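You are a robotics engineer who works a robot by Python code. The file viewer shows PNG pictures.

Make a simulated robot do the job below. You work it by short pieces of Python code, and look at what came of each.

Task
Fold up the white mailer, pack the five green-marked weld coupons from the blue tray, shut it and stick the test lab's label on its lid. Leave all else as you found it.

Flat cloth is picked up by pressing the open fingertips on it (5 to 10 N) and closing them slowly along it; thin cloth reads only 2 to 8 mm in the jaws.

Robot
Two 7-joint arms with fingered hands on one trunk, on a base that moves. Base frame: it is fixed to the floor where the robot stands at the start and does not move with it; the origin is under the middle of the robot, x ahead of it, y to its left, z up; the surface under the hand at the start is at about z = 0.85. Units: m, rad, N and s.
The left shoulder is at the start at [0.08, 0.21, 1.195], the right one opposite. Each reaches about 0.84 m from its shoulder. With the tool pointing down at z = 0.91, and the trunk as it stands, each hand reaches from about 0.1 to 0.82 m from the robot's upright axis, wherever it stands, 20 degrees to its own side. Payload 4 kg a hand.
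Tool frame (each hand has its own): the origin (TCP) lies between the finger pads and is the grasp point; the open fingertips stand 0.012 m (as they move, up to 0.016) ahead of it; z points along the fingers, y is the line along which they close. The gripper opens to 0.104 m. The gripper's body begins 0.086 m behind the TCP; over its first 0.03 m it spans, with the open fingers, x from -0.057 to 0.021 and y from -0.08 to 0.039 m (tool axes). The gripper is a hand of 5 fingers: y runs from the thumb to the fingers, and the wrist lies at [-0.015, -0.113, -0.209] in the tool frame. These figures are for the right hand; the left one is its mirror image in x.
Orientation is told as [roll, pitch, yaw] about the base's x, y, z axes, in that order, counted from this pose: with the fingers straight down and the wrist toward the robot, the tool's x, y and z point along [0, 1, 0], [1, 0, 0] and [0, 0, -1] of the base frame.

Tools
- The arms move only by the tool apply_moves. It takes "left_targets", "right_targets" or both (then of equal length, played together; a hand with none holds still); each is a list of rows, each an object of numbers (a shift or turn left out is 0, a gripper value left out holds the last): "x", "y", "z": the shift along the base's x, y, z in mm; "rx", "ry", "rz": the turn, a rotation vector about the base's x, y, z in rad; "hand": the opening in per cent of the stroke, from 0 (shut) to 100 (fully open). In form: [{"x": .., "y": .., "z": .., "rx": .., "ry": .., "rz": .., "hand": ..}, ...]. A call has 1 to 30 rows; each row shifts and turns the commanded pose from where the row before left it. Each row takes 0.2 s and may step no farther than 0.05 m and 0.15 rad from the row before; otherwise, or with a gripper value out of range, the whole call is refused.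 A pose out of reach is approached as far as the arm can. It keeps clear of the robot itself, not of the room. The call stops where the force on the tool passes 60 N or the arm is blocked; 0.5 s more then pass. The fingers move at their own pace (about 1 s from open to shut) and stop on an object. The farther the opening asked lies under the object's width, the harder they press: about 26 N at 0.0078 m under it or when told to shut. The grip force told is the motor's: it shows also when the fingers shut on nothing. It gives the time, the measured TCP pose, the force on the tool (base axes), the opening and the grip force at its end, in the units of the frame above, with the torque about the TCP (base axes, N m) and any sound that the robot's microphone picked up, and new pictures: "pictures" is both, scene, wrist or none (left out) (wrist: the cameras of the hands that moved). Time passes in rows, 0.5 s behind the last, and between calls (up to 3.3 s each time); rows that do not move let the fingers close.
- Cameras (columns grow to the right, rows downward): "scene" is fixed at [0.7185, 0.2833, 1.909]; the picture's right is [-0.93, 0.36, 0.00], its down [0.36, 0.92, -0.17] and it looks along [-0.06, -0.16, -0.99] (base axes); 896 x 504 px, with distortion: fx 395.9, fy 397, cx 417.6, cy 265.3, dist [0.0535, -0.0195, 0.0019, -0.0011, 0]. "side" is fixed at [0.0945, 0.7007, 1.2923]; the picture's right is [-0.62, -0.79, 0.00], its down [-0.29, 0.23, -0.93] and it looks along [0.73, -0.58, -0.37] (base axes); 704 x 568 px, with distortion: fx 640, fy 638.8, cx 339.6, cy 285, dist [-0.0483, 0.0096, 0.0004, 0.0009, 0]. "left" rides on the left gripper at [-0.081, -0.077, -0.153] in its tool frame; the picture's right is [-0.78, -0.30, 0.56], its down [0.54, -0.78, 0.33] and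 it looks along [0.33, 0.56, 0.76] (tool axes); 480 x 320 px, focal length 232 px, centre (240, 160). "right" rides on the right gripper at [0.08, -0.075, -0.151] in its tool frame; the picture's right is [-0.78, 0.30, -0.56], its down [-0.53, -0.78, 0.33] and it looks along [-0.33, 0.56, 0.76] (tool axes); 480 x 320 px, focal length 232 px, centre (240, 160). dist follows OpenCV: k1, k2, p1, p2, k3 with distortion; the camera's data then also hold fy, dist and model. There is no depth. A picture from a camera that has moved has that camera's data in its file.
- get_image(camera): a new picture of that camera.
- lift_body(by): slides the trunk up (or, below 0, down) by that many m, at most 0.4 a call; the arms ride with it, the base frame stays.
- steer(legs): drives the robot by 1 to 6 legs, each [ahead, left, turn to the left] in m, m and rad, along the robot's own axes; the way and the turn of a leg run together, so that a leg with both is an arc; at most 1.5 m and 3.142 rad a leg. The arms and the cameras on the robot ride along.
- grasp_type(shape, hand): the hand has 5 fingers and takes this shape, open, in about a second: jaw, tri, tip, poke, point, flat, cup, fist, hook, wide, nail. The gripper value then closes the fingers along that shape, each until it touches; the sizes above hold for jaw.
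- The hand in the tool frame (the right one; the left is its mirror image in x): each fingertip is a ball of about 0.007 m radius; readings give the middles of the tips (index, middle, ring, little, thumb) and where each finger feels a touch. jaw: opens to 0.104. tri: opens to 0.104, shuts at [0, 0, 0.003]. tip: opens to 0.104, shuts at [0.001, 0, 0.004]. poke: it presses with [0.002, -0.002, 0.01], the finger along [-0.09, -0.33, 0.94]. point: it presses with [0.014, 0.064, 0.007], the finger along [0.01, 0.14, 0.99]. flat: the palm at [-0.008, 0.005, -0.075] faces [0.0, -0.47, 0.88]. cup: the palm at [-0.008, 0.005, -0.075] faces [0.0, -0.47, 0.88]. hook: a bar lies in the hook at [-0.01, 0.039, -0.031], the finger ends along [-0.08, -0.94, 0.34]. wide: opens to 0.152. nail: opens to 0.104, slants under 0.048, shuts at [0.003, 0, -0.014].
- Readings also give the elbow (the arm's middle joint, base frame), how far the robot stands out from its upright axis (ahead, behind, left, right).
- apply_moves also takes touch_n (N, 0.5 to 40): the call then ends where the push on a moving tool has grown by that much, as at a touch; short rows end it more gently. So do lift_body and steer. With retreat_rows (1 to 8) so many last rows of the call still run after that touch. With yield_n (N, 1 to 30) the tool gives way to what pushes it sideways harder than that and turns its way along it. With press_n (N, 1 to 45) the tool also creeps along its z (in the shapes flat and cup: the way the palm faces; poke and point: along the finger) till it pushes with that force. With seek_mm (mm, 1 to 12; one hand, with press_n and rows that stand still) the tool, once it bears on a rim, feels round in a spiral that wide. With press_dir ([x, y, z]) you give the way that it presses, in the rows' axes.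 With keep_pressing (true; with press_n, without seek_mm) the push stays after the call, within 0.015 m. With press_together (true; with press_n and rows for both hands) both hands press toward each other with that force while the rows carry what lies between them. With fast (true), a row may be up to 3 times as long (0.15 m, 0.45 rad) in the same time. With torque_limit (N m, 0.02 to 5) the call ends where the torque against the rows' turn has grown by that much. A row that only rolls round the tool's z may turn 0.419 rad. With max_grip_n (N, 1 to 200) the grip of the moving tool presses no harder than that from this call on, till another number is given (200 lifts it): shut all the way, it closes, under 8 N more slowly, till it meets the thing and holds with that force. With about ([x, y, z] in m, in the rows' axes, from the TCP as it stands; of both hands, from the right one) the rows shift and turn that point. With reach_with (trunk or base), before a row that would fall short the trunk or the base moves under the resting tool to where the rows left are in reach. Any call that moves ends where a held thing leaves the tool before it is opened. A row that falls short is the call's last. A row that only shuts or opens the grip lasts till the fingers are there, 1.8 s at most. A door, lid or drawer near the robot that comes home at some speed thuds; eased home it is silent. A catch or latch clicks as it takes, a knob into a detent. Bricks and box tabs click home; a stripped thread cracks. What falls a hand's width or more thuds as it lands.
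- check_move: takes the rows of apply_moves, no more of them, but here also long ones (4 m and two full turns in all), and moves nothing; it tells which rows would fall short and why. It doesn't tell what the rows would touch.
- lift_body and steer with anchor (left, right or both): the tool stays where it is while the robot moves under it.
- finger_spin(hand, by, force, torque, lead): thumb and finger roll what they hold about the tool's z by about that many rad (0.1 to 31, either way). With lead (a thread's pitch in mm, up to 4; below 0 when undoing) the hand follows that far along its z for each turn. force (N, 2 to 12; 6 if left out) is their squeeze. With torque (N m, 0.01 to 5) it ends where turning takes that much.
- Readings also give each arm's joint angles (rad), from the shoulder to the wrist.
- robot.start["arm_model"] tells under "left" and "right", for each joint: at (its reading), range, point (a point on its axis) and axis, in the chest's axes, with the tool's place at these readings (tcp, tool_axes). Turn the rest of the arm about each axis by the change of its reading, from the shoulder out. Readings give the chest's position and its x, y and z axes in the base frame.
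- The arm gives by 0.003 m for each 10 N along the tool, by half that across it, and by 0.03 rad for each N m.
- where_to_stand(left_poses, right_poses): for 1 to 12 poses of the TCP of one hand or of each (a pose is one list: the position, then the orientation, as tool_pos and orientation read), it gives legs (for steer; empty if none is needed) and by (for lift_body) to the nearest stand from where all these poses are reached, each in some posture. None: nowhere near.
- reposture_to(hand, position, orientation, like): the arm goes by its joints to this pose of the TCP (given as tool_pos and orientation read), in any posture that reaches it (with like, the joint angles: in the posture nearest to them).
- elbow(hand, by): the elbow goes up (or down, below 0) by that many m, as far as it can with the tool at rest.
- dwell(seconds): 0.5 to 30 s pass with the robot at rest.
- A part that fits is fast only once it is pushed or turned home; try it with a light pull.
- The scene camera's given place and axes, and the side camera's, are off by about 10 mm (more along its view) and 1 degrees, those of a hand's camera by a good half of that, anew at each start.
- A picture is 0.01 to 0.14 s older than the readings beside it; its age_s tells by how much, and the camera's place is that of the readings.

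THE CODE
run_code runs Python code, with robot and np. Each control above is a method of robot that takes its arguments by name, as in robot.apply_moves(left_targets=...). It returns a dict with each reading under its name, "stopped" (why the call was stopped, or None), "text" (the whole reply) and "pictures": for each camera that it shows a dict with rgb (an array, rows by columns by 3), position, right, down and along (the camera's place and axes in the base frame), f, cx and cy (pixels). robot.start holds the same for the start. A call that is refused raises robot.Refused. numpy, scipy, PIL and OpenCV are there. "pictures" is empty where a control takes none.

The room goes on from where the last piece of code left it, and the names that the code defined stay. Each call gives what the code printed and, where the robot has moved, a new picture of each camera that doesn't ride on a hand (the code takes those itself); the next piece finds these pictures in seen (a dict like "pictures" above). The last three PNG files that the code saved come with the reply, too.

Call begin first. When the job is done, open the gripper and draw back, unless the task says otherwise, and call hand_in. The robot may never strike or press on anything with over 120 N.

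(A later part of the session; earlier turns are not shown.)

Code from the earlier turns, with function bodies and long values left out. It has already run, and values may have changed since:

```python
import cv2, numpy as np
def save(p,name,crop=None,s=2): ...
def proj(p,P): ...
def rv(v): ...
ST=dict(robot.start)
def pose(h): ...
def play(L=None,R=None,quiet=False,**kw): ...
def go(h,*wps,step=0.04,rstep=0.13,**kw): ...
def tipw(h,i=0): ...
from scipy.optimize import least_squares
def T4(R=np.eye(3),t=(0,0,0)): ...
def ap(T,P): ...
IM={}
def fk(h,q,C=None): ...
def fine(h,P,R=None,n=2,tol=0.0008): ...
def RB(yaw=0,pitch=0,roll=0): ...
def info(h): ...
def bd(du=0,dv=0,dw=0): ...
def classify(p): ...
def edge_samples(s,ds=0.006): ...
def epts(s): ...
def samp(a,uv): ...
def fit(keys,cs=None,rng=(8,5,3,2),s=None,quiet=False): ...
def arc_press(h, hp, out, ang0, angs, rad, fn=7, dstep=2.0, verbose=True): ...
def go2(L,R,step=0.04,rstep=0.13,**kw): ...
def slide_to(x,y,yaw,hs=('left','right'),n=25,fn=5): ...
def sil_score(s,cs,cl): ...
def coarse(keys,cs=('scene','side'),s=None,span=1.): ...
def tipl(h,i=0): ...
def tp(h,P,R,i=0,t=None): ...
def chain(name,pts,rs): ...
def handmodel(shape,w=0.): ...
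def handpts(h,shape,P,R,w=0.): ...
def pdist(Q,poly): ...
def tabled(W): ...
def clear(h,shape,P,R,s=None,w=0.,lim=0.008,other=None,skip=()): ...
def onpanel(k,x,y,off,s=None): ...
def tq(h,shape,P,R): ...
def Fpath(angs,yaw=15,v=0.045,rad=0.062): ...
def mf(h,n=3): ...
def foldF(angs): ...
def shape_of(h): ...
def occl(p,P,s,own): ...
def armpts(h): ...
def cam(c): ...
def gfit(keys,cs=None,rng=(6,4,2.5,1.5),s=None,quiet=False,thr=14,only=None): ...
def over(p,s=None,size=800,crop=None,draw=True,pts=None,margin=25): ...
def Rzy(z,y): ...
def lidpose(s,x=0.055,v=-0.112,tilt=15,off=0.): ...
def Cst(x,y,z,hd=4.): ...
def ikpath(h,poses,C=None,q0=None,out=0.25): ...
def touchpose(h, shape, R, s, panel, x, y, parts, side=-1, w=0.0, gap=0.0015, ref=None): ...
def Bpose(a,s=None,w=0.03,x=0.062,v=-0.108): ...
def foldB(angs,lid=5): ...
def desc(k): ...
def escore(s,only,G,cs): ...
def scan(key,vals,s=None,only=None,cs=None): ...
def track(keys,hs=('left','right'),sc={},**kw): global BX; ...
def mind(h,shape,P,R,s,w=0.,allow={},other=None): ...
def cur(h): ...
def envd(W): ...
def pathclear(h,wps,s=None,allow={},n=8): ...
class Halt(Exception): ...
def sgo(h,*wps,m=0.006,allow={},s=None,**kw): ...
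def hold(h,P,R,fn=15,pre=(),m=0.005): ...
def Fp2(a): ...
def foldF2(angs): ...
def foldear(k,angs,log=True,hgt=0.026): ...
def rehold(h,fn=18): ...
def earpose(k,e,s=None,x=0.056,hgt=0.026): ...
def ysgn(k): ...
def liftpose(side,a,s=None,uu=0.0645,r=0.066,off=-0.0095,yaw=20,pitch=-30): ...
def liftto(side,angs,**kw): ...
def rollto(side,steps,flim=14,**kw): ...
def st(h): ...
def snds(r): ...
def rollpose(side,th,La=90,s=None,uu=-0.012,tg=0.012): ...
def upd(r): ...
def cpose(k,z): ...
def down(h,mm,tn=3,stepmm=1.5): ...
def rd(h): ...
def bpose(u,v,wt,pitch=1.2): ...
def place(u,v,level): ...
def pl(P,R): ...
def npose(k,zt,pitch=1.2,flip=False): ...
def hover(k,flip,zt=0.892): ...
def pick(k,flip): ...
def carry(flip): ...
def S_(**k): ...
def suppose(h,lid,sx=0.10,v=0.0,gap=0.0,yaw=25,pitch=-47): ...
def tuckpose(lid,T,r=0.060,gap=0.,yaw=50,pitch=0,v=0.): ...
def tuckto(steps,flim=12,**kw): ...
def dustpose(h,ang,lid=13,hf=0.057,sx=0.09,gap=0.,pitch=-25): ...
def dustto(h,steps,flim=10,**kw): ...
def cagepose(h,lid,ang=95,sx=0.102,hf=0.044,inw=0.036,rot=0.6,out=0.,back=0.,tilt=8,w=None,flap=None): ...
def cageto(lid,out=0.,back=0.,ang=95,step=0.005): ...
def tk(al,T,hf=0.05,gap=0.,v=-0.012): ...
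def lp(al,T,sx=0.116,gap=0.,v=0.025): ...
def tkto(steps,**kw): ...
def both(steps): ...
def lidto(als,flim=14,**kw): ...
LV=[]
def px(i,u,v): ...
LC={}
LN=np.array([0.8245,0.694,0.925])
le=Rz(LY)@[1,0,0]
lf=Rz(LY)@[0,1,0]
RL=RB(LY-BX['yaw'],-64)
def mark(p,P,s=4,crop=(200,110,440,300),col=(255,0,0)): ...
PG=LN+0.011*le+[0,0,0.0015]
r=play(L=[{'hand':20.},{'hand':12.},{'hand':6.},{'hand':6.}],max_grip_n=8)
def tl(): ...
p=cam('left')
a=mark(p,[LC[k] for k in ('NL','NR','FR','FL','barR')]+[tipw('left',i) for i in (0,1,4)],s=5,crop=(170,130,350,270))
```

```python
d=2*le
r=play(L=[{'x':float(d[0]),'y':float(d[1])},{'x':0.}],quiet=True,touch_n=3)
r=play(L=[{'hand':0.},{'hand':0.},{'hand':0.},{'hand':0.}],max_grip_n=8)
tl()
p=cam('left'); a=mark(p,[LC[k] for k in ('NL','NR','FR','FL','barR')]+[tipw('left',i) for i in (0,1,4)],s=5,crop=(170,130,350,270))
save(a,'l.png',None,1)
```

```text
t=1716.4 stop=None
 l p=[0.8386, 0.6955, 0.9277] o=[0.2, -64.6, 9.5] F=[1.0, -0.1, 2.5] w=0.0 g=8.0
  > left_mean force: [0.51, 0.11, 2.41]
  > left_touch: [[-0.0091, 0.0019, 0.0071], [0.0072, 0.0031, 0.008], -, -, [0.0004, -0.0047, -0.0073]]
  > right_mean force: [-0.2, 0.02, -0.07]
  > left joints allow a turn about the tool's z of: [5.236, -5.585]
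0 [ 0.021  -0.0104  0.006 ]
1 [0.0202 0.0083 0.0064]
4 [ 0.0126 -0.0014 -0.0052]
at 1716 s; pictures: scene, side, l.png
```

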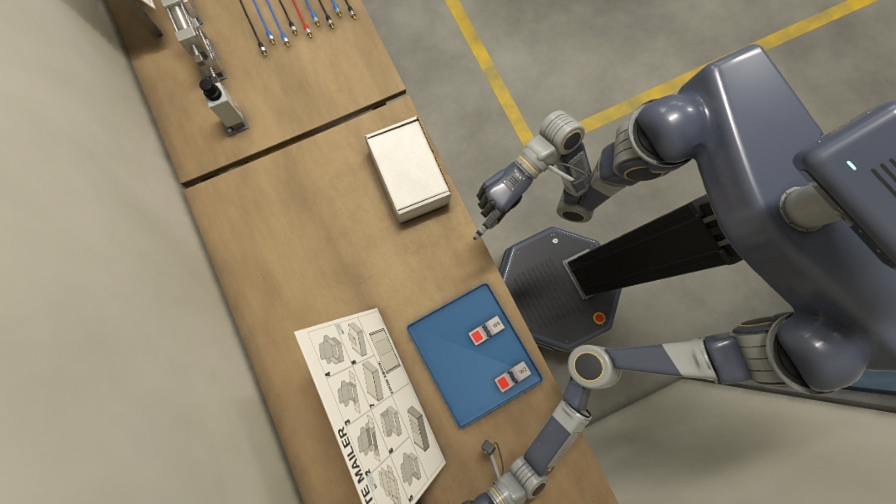

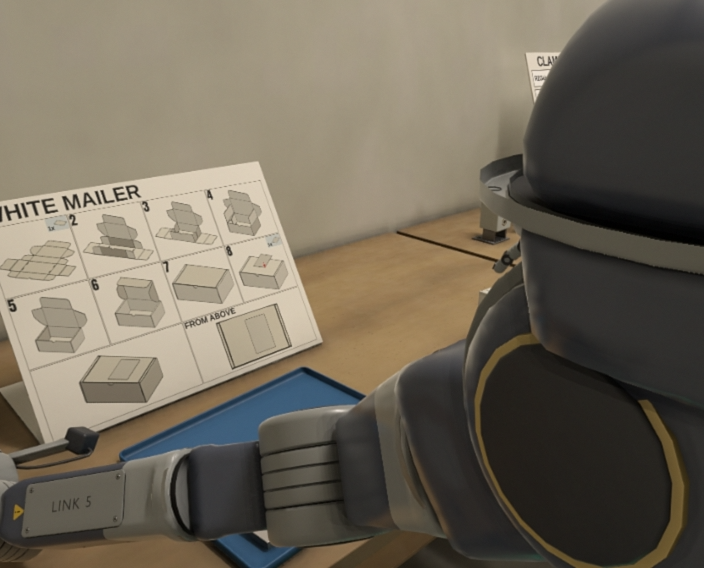

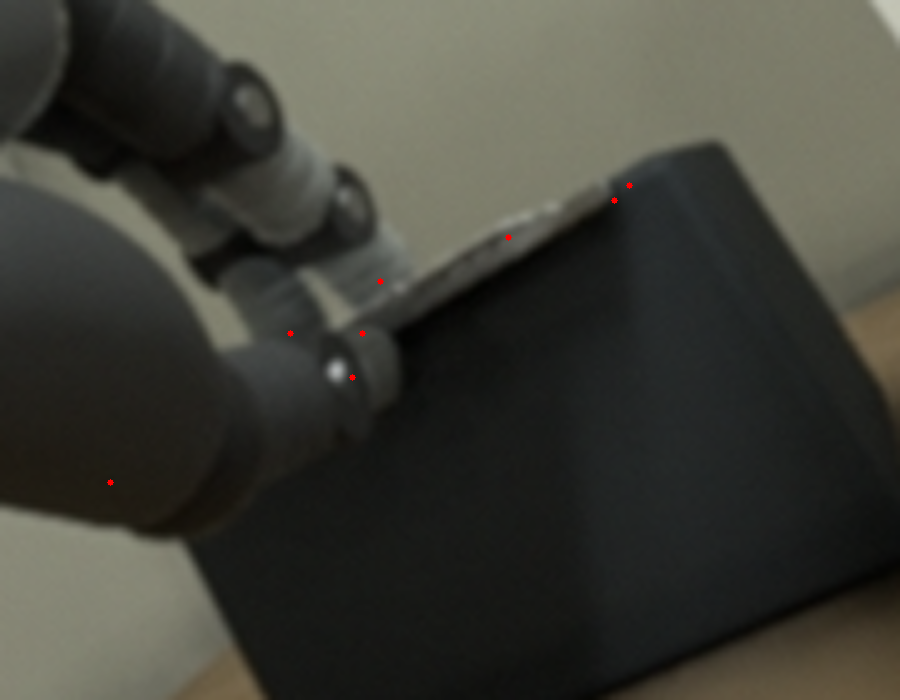

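```python
def lpic(crop=(150,100,450,300),s=4,pts=[]):
    p=cam('left'); return p,mark(p,[LC[k] for k in ('NL','NR','FR','FL','barR')]+list(pts),s=s,crop=crop)
A=[]
for k in range(2):
    d=-0.7*le
    r=play(L=[{'x':float(d[0]),'y':float(d[1]),'z':1.5}]*3+[{'x':0.}]*2,touch_n=7)
    tl(); p,a=lpic(); A.append(a)
    if r['stopped']: break
save(np.vstack(A),'l.png',None,1)
```

```text
t=1717.7 stop=None
 l p=[0.8339, 0.6957, 0.9318] o=[0.3, -64.2, 9.5] F=[-0.8, 0.4, 1.0] w=0.0 g=8.0
  > left_mean force: [0.28, -0.31, 0.9]
  > left_touch: [[-0.0094, 0.0011, 0.0065], [0.0087, 0.0016, 0.0053], -, -, [0.0002, -0.0038, -0.0048]]
  > right_mean force: [0.01, 0.31, -0.22]
  > left joints allow a turn about the tool's z of: [5.236, -5.585]
0 [ 0.0163 -0.0097  0.0088]
1 [0.0155 0.009  0.0109]
4 [ 0.008  -0.0004 -0.0011]
t=1718.8 stop=None
 l p=[0.8326, 0.695, 0.9341] o=[0.2, -64.2, 9.6] F=[0.3, 0.4, 0.2] w=0.0 g=8.0
  > left_mean force: [0.1, 0.53, 0.51]
  > left_touch: [[-0.0092, 0.0016, 0.0061], [0.0077, -0.0001, 0.0061], -, -, [0.0005, -0.0029, -0.0031]]
  > right_mean force: [-0.19, -0.33, -0.29]
  > left joints allow a turn about the tool's z of: [5.236, -5.585]
0 [ 0.0149 -0.0102  0.0111]
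1 [0.0149 0.009  0.0128]
4 [0.0078 0.     0.0019]
at 1719 s; pictures: scene, side, l.png
```

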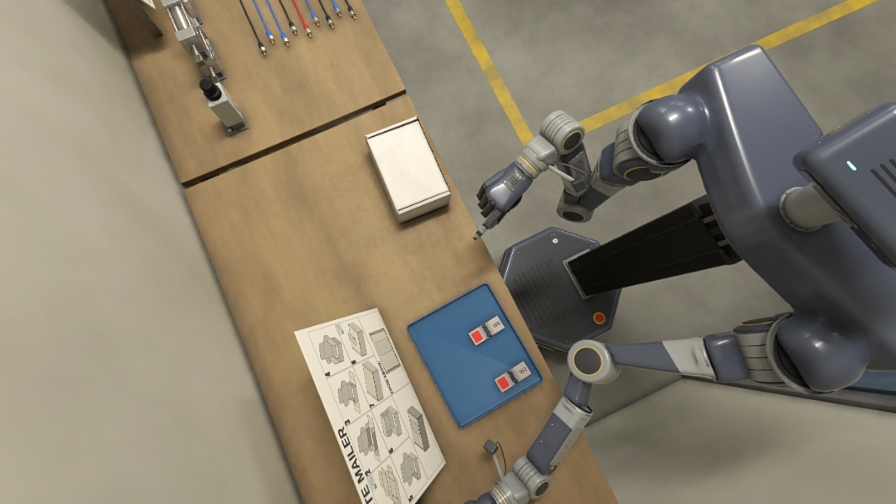

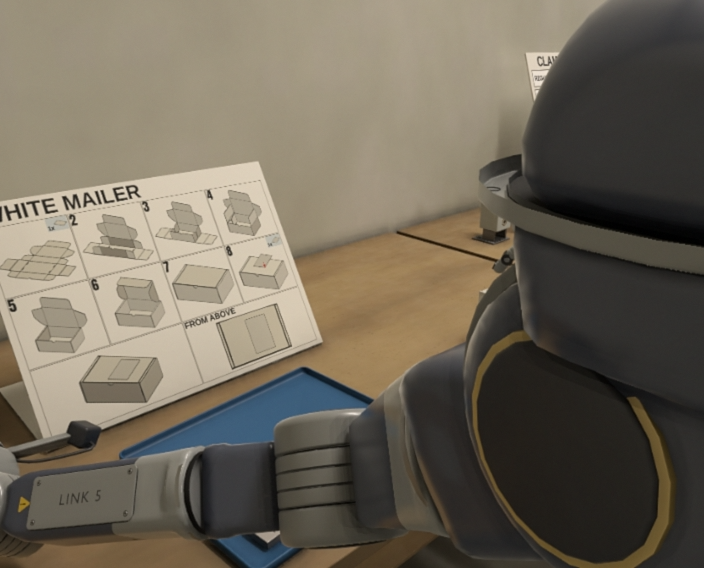

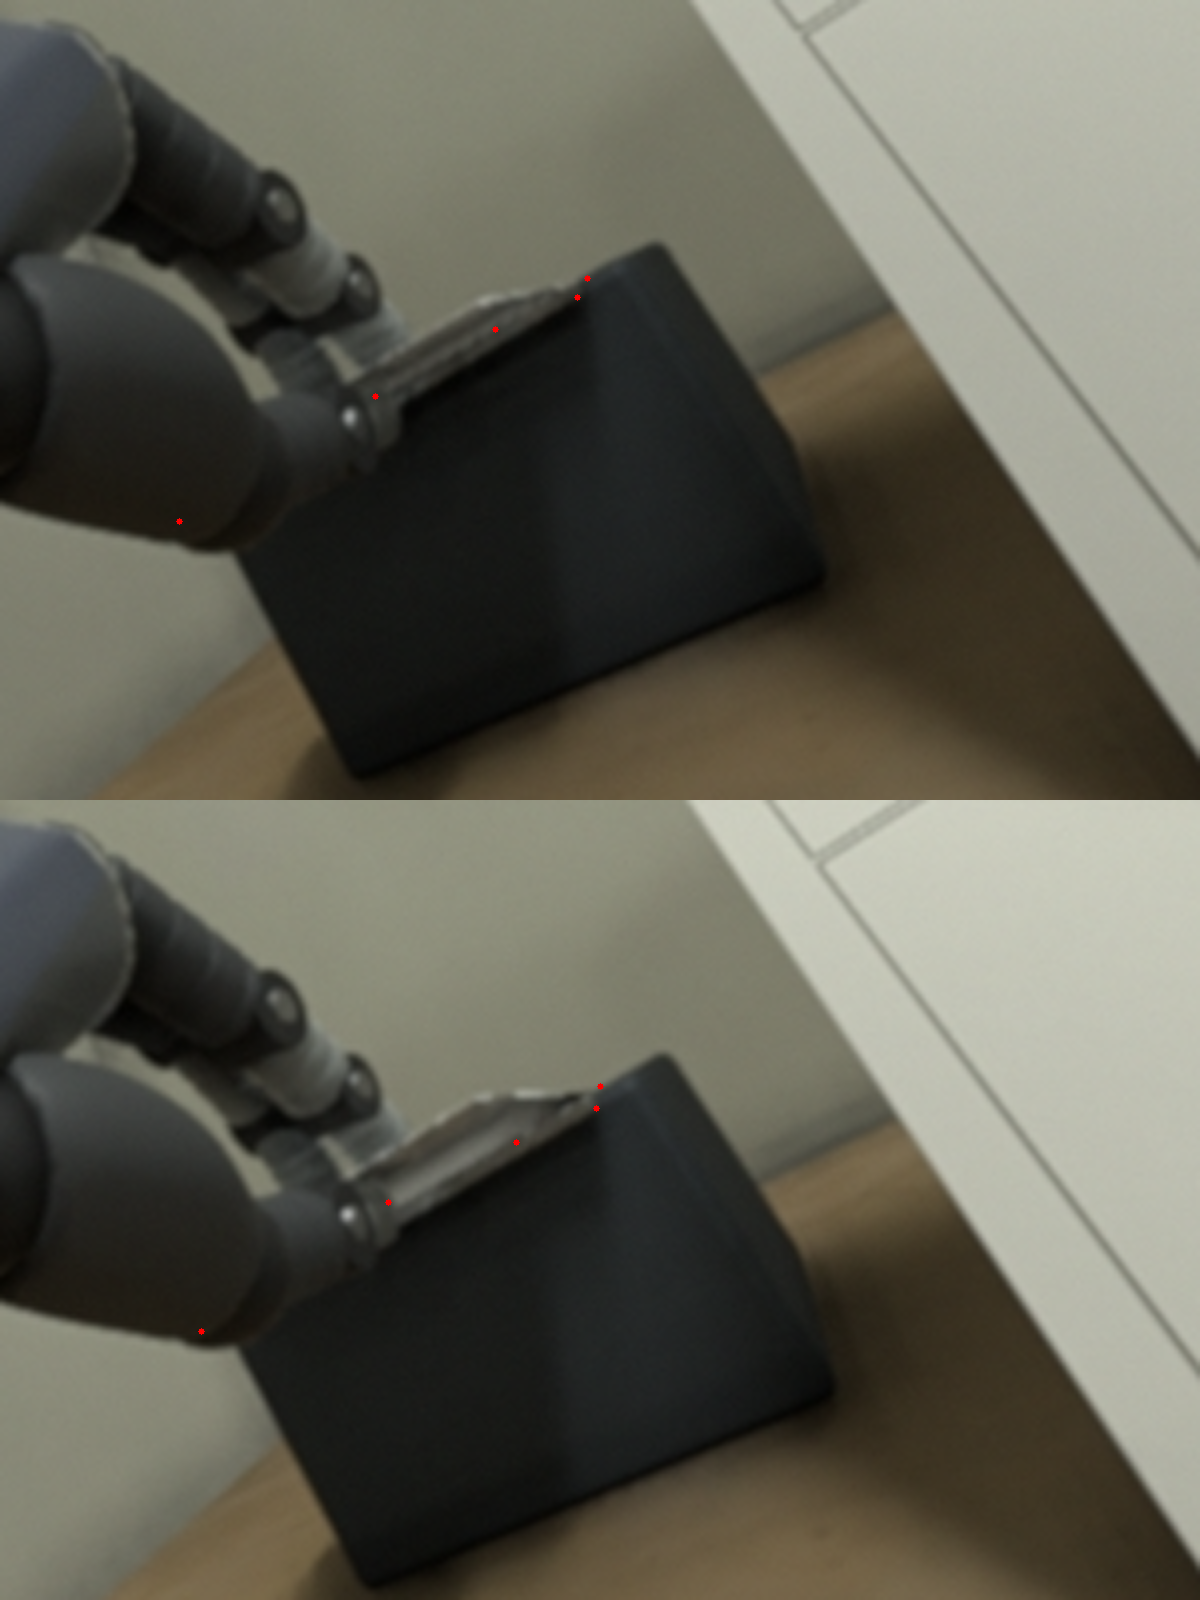

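```python
A=[]
for k in range(2):
    r=play(L=[{'z':3.}]*7+[{'x':0.}]*2,touch_n=5)
    p,a=lpic(); A.append(a)
    if r['stopped']: break
save(np.vstack(A),'l.png',None,1)
```

```text
t=1720.8 stop=None
 l p=[0.8327, 0.6952, 0.9557] o=[0.3, -64.2, 9.5] F=[0.0, 0.2, 0.1] w=0.0 g=8.3
  > left_mean force: [-0.24, -0.25, 0.23]
  > left_touch: [[-0.0082, 0.0002, 0.005], [0.0088, 0.0, 0.0054], -, -, [-0.0001, -0.0008, 0.0013]]
  > right_mean force: [0.08, -0.25, -0.16]
  > left joints allow a turn about the tool's z of: [5.236, -5.585]
t=1722.8 stop=None
 l p=[0.8327, 0.696, 0.9764] o=[0.3, -64.2, 9.5] F=[0.5, -0.4, 0.1] w=0.0 g=8.0
  > left_mean force: [0.36, -0.13, -0.07]
  > left_touch: [[-0.008, -0.0015, 0.0041], [0.0094, 0.0002, 0.0038], -, -, [-0.0007, -0.0005, 0.0026]]
  > right_mean force: [-0.14, 0.08, -0.23]
  > left joints allow a turn about the tool's z of: [5.236, -5.585]
at 1723 s; pictures: scene, side, l.png
```

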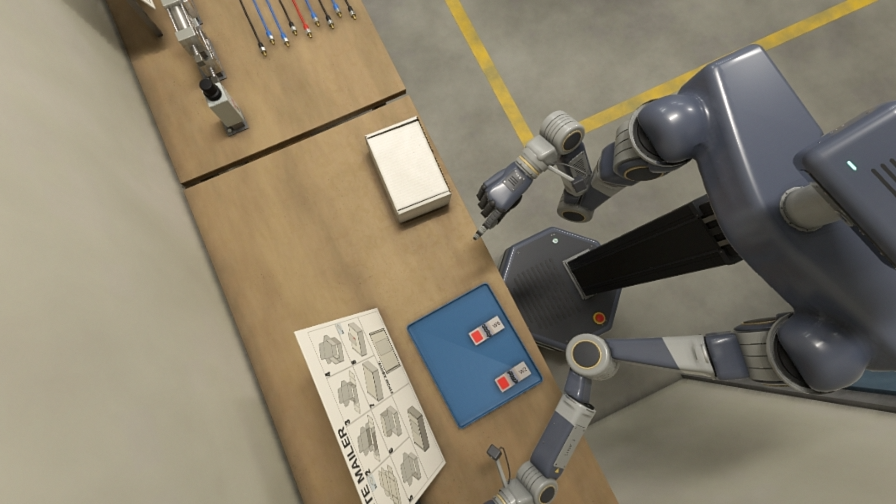

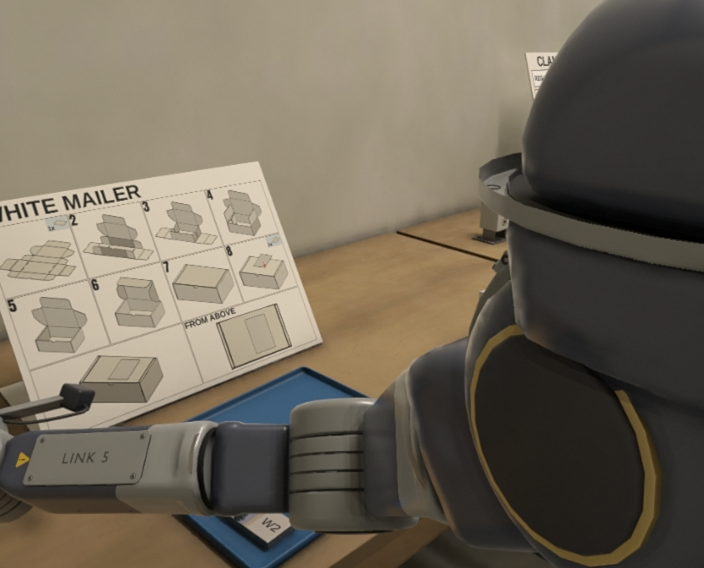

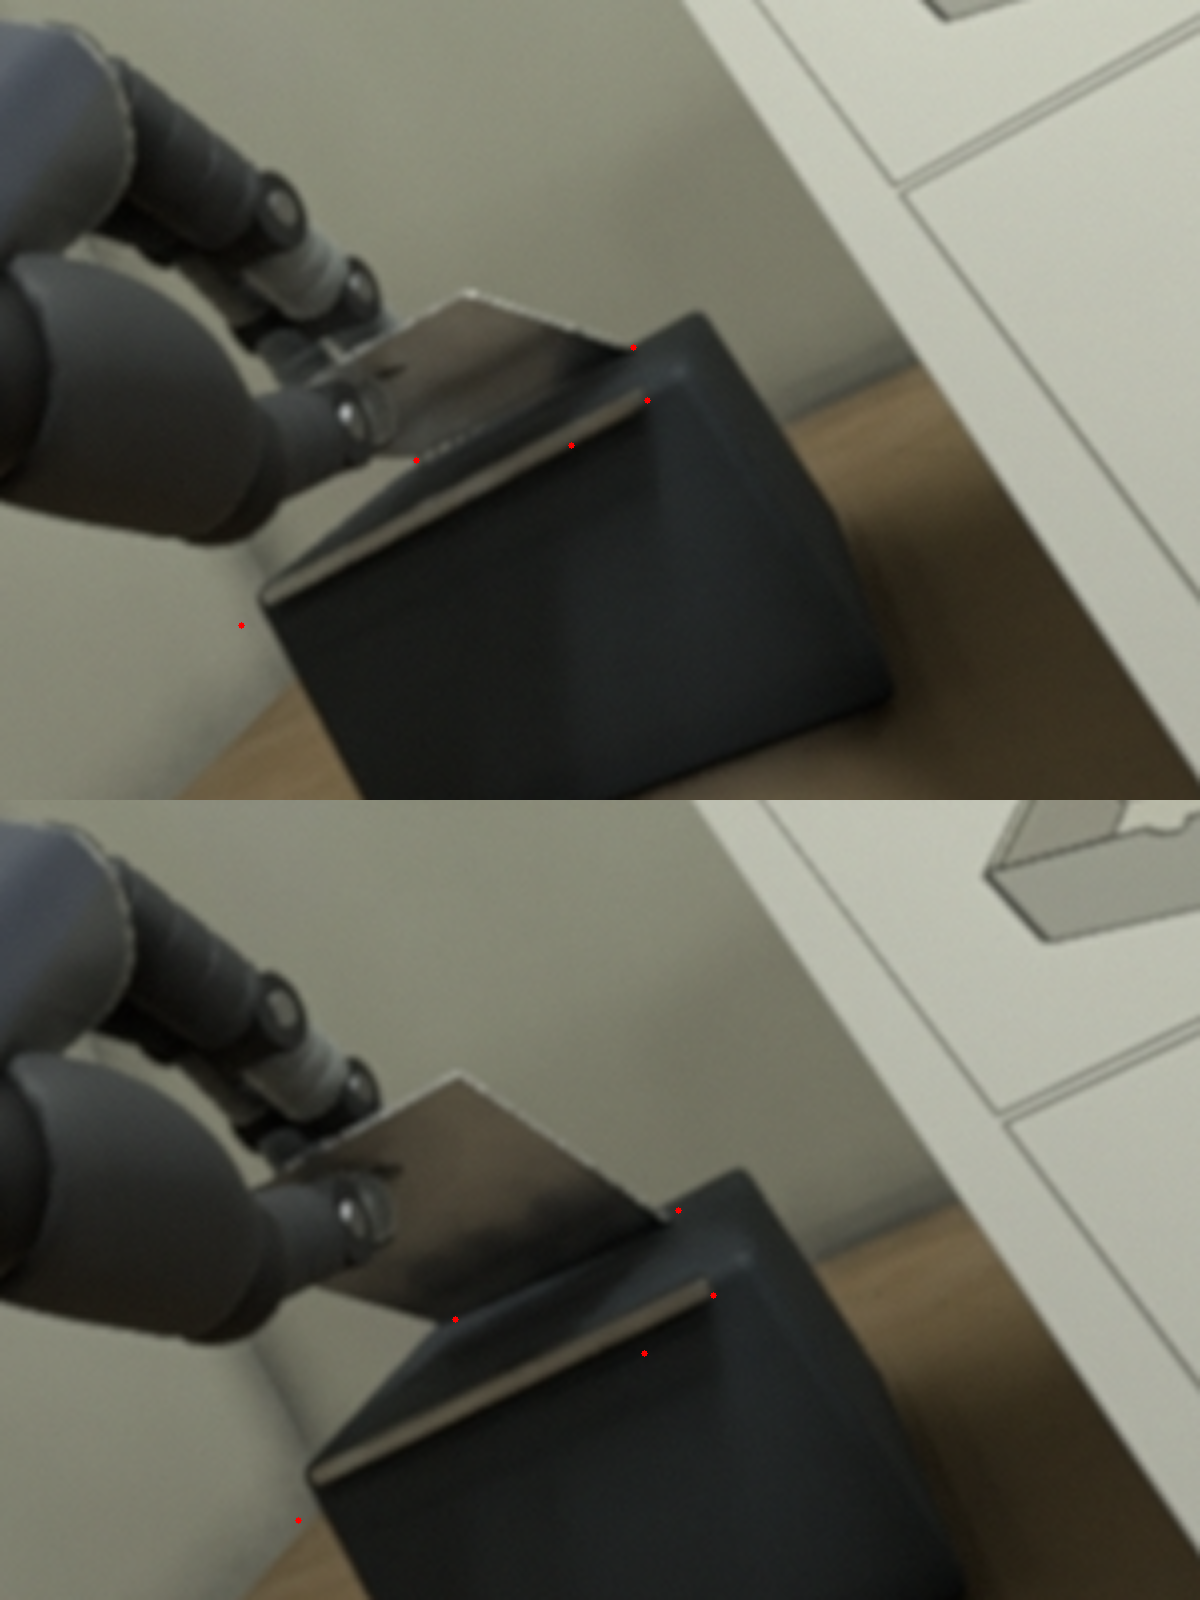

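```python
A=[]
for k in range(2):
    r=play(L=[{'z':3.}]*5+[{'x':0.}]*2,touch_n=5)
    p,a=lpic(); A.append(a)
    if r['stopped']: break
save(np.vstack(A),'l.png',None,1)
```

```text
t=1724.4 stop=None
 l p=[0.8322, 0.6952, 0.9917] o=[0.2, -64.2, 9.5] F=[0.0, -0.3, -0.7] w=0.0 g=7.8
  > left_mean force: [0.22, -0.21, -0.03]
  > left_touch: [[-0.0085, -0.0009, 0.004], [0.0088, -0.0005, 0.0025], -, -, [-0.0003, -0.001, 0.0029]]
  > right_mean force: [-0.27, 0.33, -0.18]
  > left joints allow a turn about the tool's z of: [5.236, -5.585]
t=1726.1 stop=None
 l p=[0.8341, 0.6957, 1.0074] o=[0.2, -64.2, 9.5] F=[0.4, 0.8, 0.4] w=0.0 g=7.3
  > left_mean force: [-0.08, -0.25, 0.08]
  > left_touch: [[-0.0081, -0.0009, 0.004], [0.0095, 0.0002, 0.0029], -, -, [0.0, -0.0003, 0.0029]]
  > right_mean force: [0.32, 0.47, 0.34]
  > left joints allow a turn about the tool's z of: [5.411, -5.585]
at 1726 s; pictures: scene, side, l.png
```

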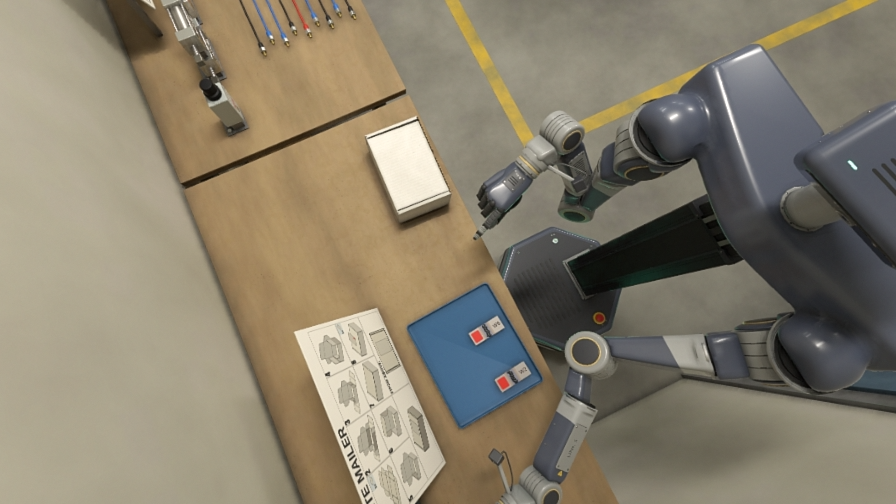

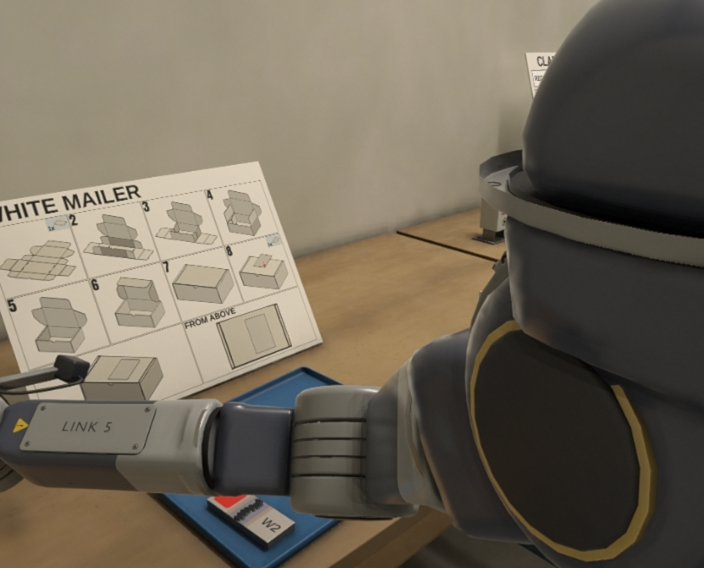

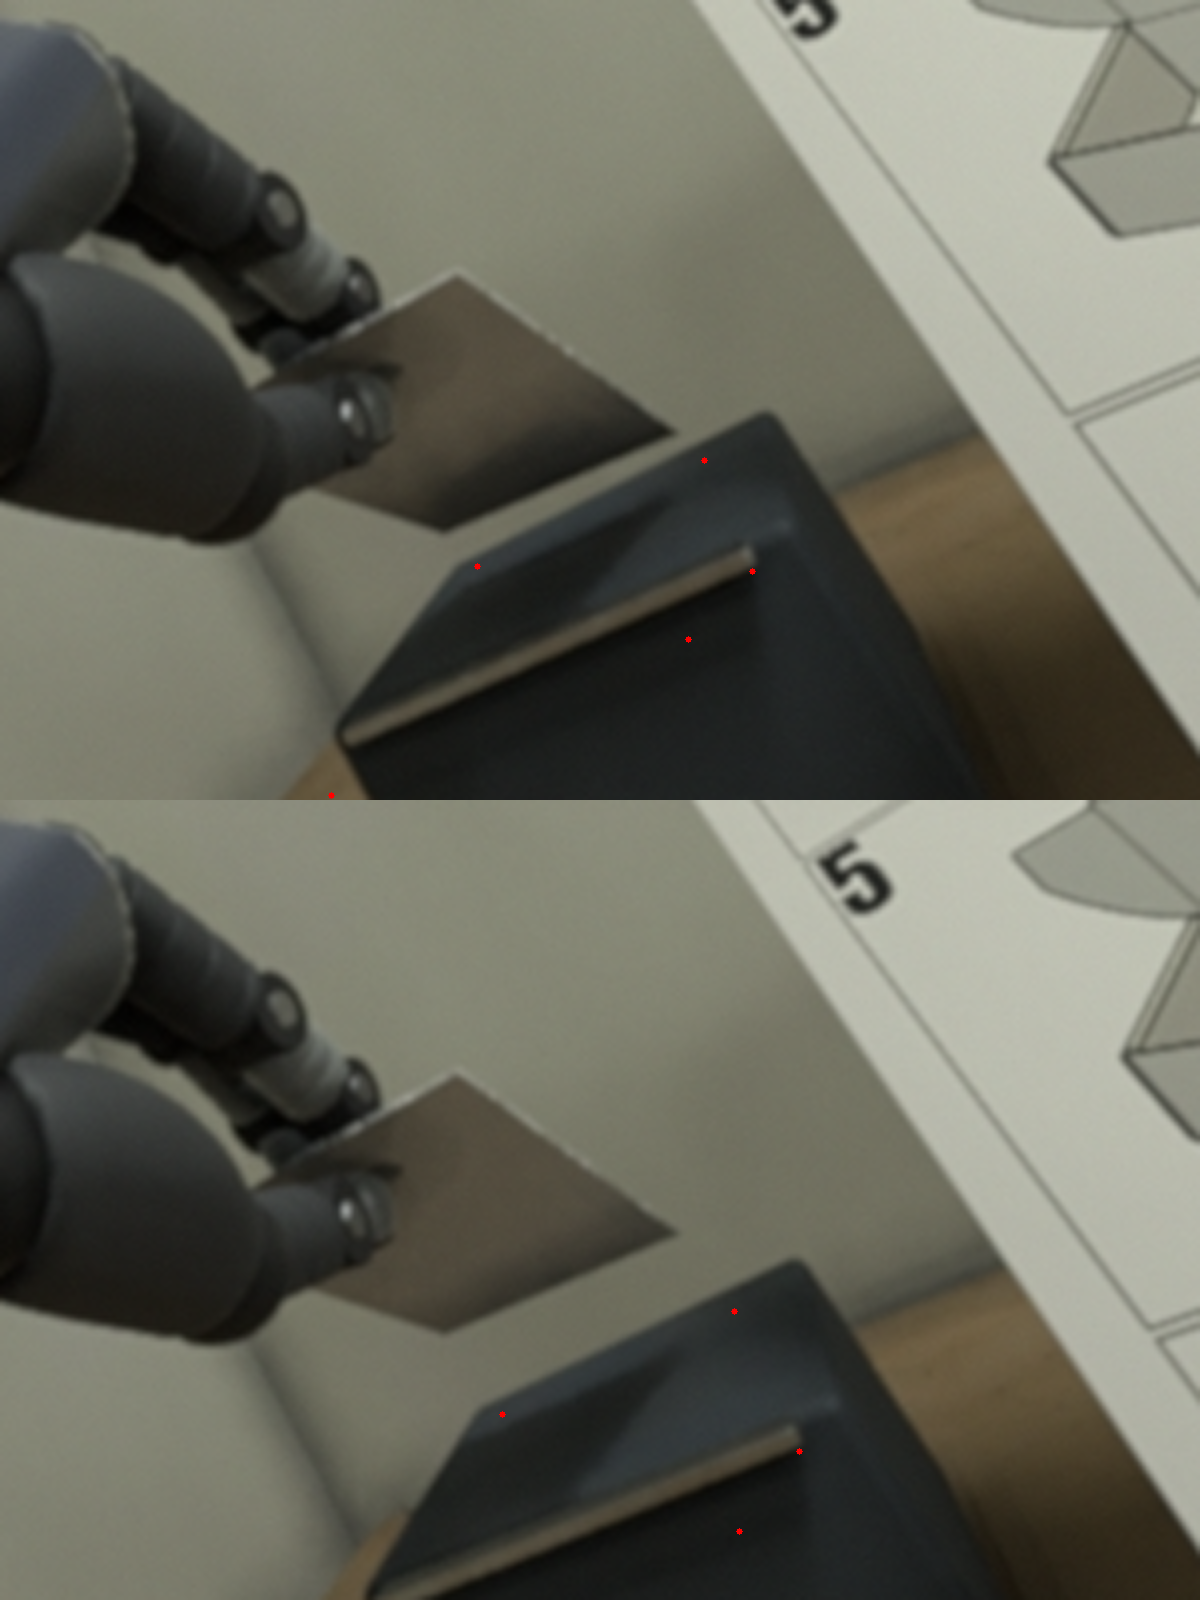

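```python
def lbl(r): print(r['stopped'],r.get('left_touch'),r['left_grasp_force'],r['left_tool_pos'],r['left_elbow'],r['left_joint angles'],r['robot x, y, heading'])
r=upd(robot.lift_body(by=0.07)); lbl(r)
r=upd(robot.steer(legs=[[-0.10,0.0,0.0]])); lbl(r)
P,R=pose('left')
r=go('left',(P-0.09*le,RL),step=0.015,quiet=True); lbl(r)
r=upd(robot.elbow(hand='left',by=-0.08)); lbl(r)
p,a=lpic(); save(a,'l.png',None,1)
```

```text
None [[-0.0094, -0.0005, 0.0041], [0.0089, 0.0001, 0.0032], None, None, [-0.0009, -0.0007, 0.0033]] 7.1 [0.8332, 0.6937, 1.0776] [0.3814, 0.4601, 1.0849] [-0.288, 0.941, 1.25, 0.998, -1.955, 0.632, 1.1] [0.0923, 0.3059, 0.082]
None [[-0.0094, -0.0008, 0.0044], [0.0094, -0.0007, 0.0024], None, None, [-0.0003, -0.0014, 0.0035]] 8.2 [0.7337, 0.6859, 1.0767] [0.2806, 0.4526, 1.0836] [-0.29, 0.942, 1.248, 0.998, -1.957, 0.63, 1.1] [-0.0096, 0.3008, 0.086]
None [[-0.0091, -0.0012, 0.0036], [0.0087, -0.0007, 0.0028], None, None, [-0.0005, -0.0012, 0.0043]] 8.0 [0.6442, 0.6711, 1.0762] [0.2189, 0.4108, 1.0389] [-0.545, 0.721, 1.344, 1.428, -2.009, 0.689, 1.391] [-0.0095, 0.3008, 0.086]
None [[-0.0078, -0.001, 0.0028], [0.0083, -0.0001, 0.004], None, None, [0.0002, -0.0016, 0.0017]] 8.2 [0.6447, 0.6711, 1.0759] [0.1545, 0.4998, 0.9852] [-0.15, 0.415, 0.571, 1.428, -1.789, 0.337, 1.632] [-0.0095, 0.3008, 0.086]
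at 1733 s; pictures: scene, side, l.png
```

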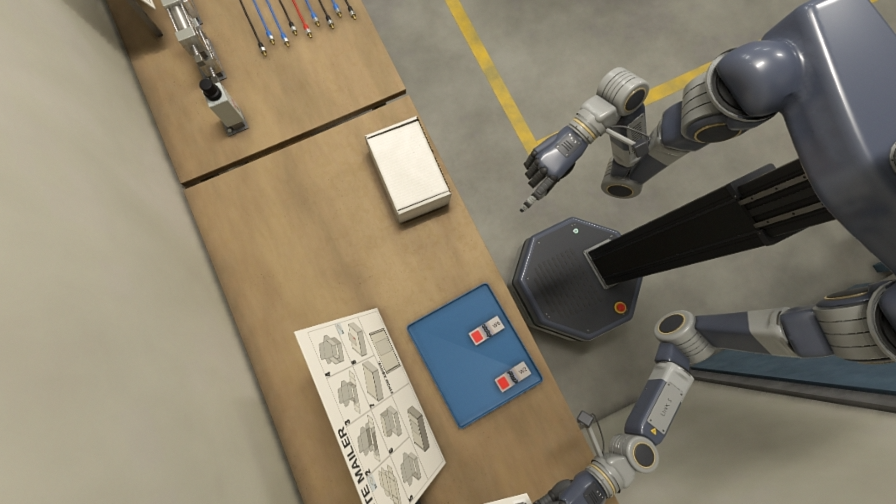

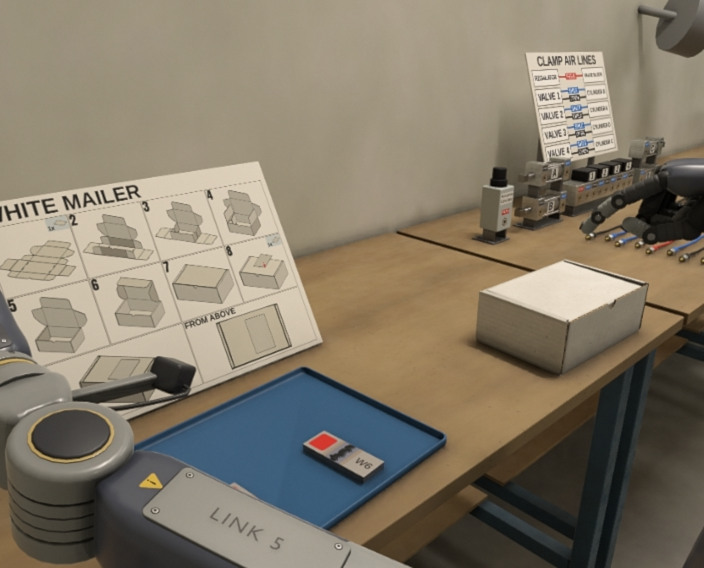

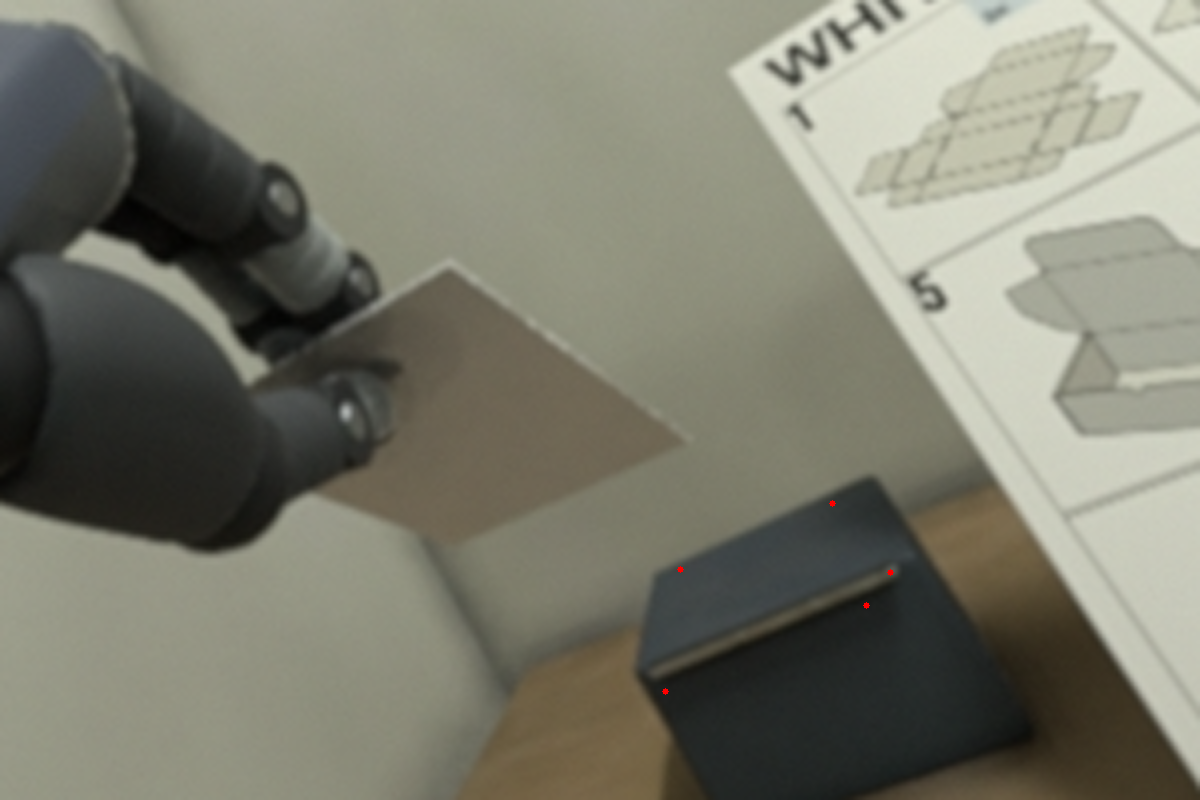

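```python
r=upd(robot.steer(legs=[[-0.05,-0.585,0.0]])); lbl(r)
IM['left']=cam('left'); IM['scene']=cam('scene'); IM['side']=cam('side')
save(IM['left'],'l.png',(150,100,450,300),4)
P,R=pose('left')
uv=proj(IM['scene'],P+[0.04,0,-0.02])[0].astype(int); print(uv)
a=cv2.resize(IM['scene']['rgb'][uv[1]-60:uv[1]+60,uv[0]-60:uv[0]+60],None,fx=7,fy=7,interpolation=cv2.INTER_CUBIC)
uv2=proj(IM['side'],P+[0.04,0,-0.02])[0].astype(int); print(uv2)
b=cv2.resize(IM['side']['rgb'][uv2[1]-60:uv2[1]+60,uv2[0]-60:uv2[0]+60],None,fx=7,fy=7,interpolation=cv2.INTER_CUBIC)
save(np.hstack([a,b]),'a.png',None,1)
```

```text
None [[-0.0087, -0.0012, 0.0023], [0.0092, -0.0004, 0.0028], None, None, [0.0007, -0.0007, 0.0035]] 8.3 [0.6471, 0.0713, 1.0757] [0.1554, -0.0932, 0.986] [-0.152, 0.417, 0.572, 1.428, -1.799, 0.339, 1.642] [-0.0125, -0.2909, 0.075]
[400 238]
[430 220]
at 1736 s; pictures: scene, side, l.png, a.png
```

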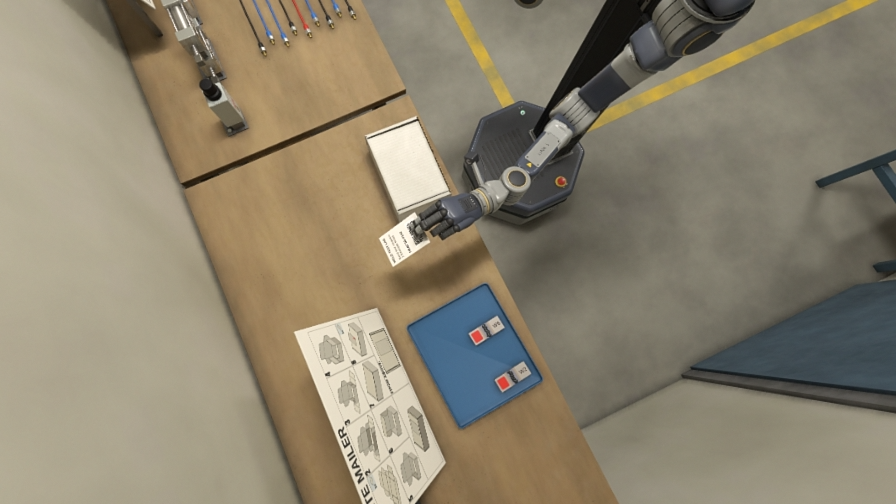

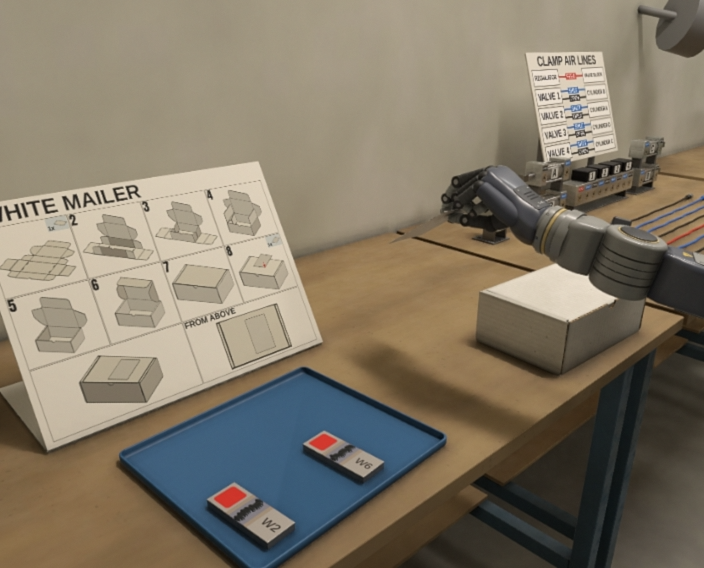

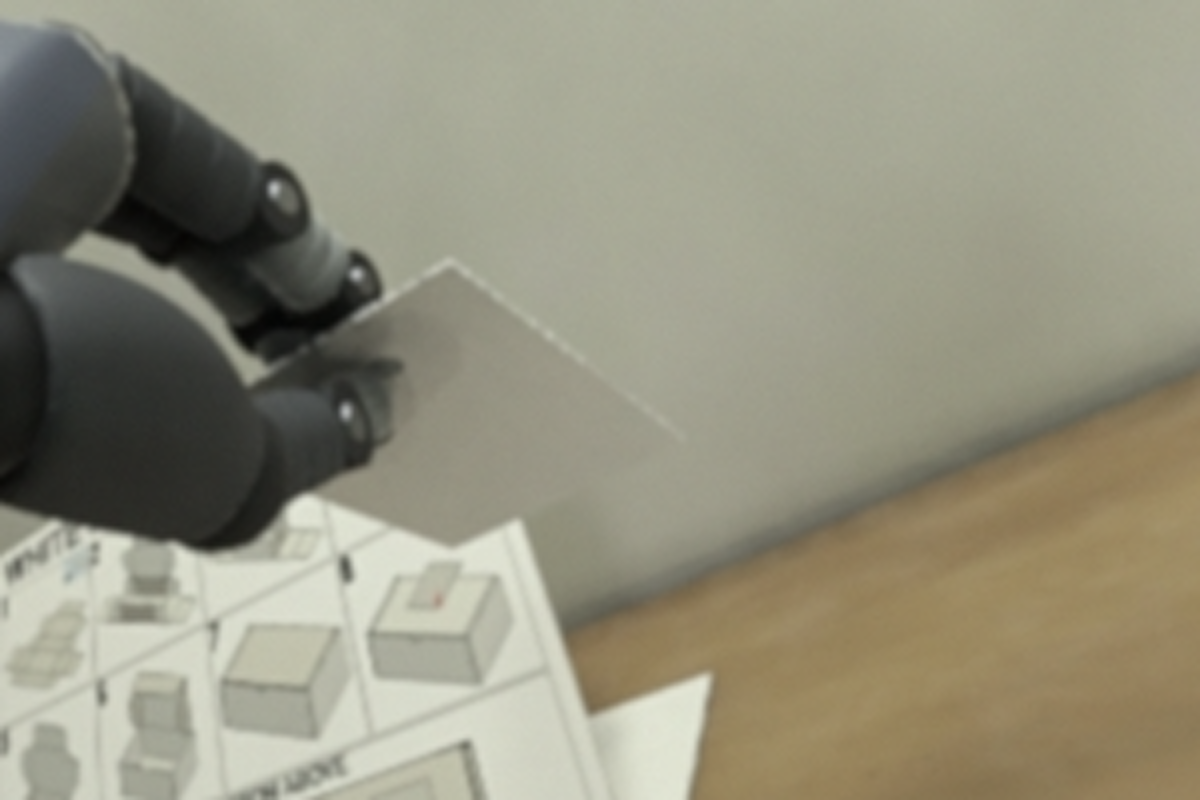

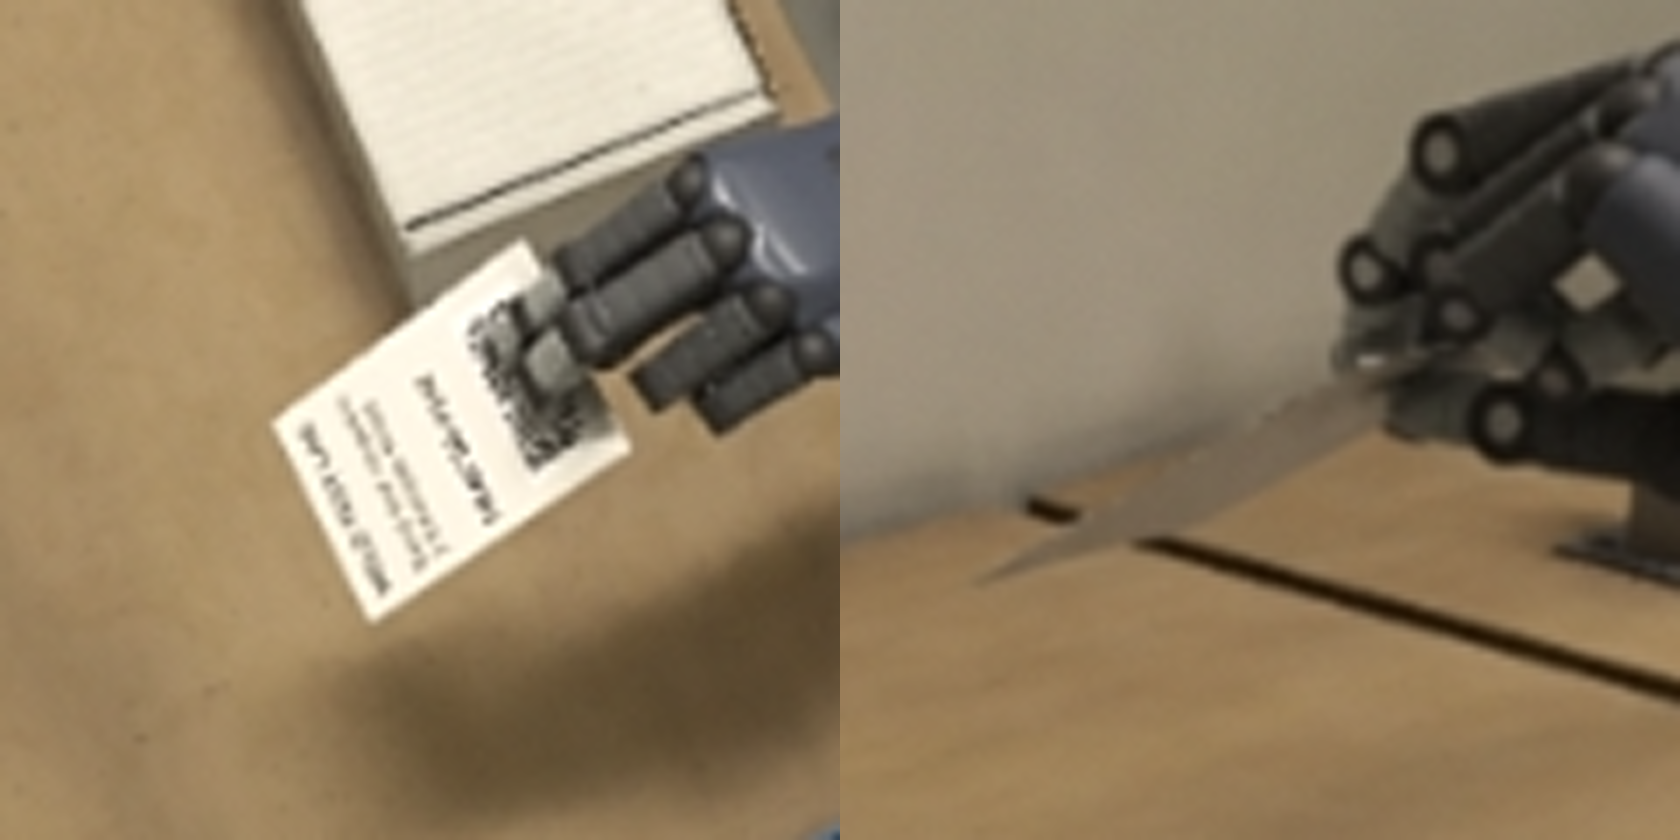

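```python
LL,LW=0.114,0.076
# label frame: origin centre, a=long axis (to far end), b=left, n=up
LCo={'NL':[-LL/2,LW/2,0],'NR':[-LL/2,-LW/2,0],'FR':[LL/2,-LW/2,0],'FL':[LL/2,LW/2,0]}
def cpx(u,v,x0,y0,s): return np.array([(u+0.5)/s-0.5+x0,(v+0.5)/s-0.5+y0])
obs=[(IM['left'],k,cpx(u,v,150,100,4)) for k,(u,v) in {'NR':(450,259),'FR':(692,442),'FL':(452,548)}.items()]
obs+=[(IM['scene'],k,cpx(u,v,uv[0]-60,uv[1]-60,7)) for k,(u,v) in {'NR':(523,235),'NL':(636,450),'FL':(371,624),'FR':(270,424)}.items()]
obs+=[(IM['side'],'FL',cpx(970-840,584,uv2[0]-60,uv2[1]-60,7))]
P,R=pose('left'); Tt=T4(R,P)
R0=np.array([[0,1,0],[0,0,1],[1,0,0]],float)  # columns a,b,n in tool
def LT(x): return T4(rv(x[3:6])@R0,x[:3])
def fitlab(obs,Tt,x0):
    f=lambda x: np.concatenate([proj(p,ap(Tt@LT(x),np.array(LCo[k])))[0]-q for p,k,q in obs]+[[(np.linalg.inv(LT(x))@[0,-0.0005,0.003,1])[2]*500]])
    so=least_squares(f,x0); return so.x,np.round(so.fun,1)
xl,e=fitlab(obs,Tt,np.r_[0,-0.005,0.045,0,0,0]); print(np.round(xl[:3],4),np.round(np.degrees(xl[3:]),1),e)
TL=LT(xl); print('pinch in label',np.round(np.linalg.inv(TL)@[0,-0.0005,0.003,1],4))
Wl=Tt@TL; print('slope',np.degrees(np.arcsin(-Wl[2,0])),'roll',np.degrees(np.arcsin(Wl[2,1])),'yaw',np.degrees(np.arctan2(Wl[1,0],Wl[0,0])))
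for x in (0,0.07,0.144): print(onpanel('lid',x,0.02,0.001))
```

```text
[-0.0031 -0.0046  0.0407] [ 7.9 -2.1  2.5] [-0.1  0.3 -0.1 -0.2  0.1  1.  -0.  -0.4 -0.3 -0.9  0.  -0.5  0.  -0.8
 -1.  -0.7 -0.6]
pinch in label [-0.038   0.0017 -0.0013  1.    ]
slope 33.85041391922723 roll 1.179550414927137 yaw 6.67893536321537
[ 0.66482499 -0.11764827  0.93198752]
[ 0.59484823 -0.11898693  0.93077866]
[ 0.5208728  -0.12040209  0.92950073]
at 1736 s; pictures: none, as the robot has not moved
```

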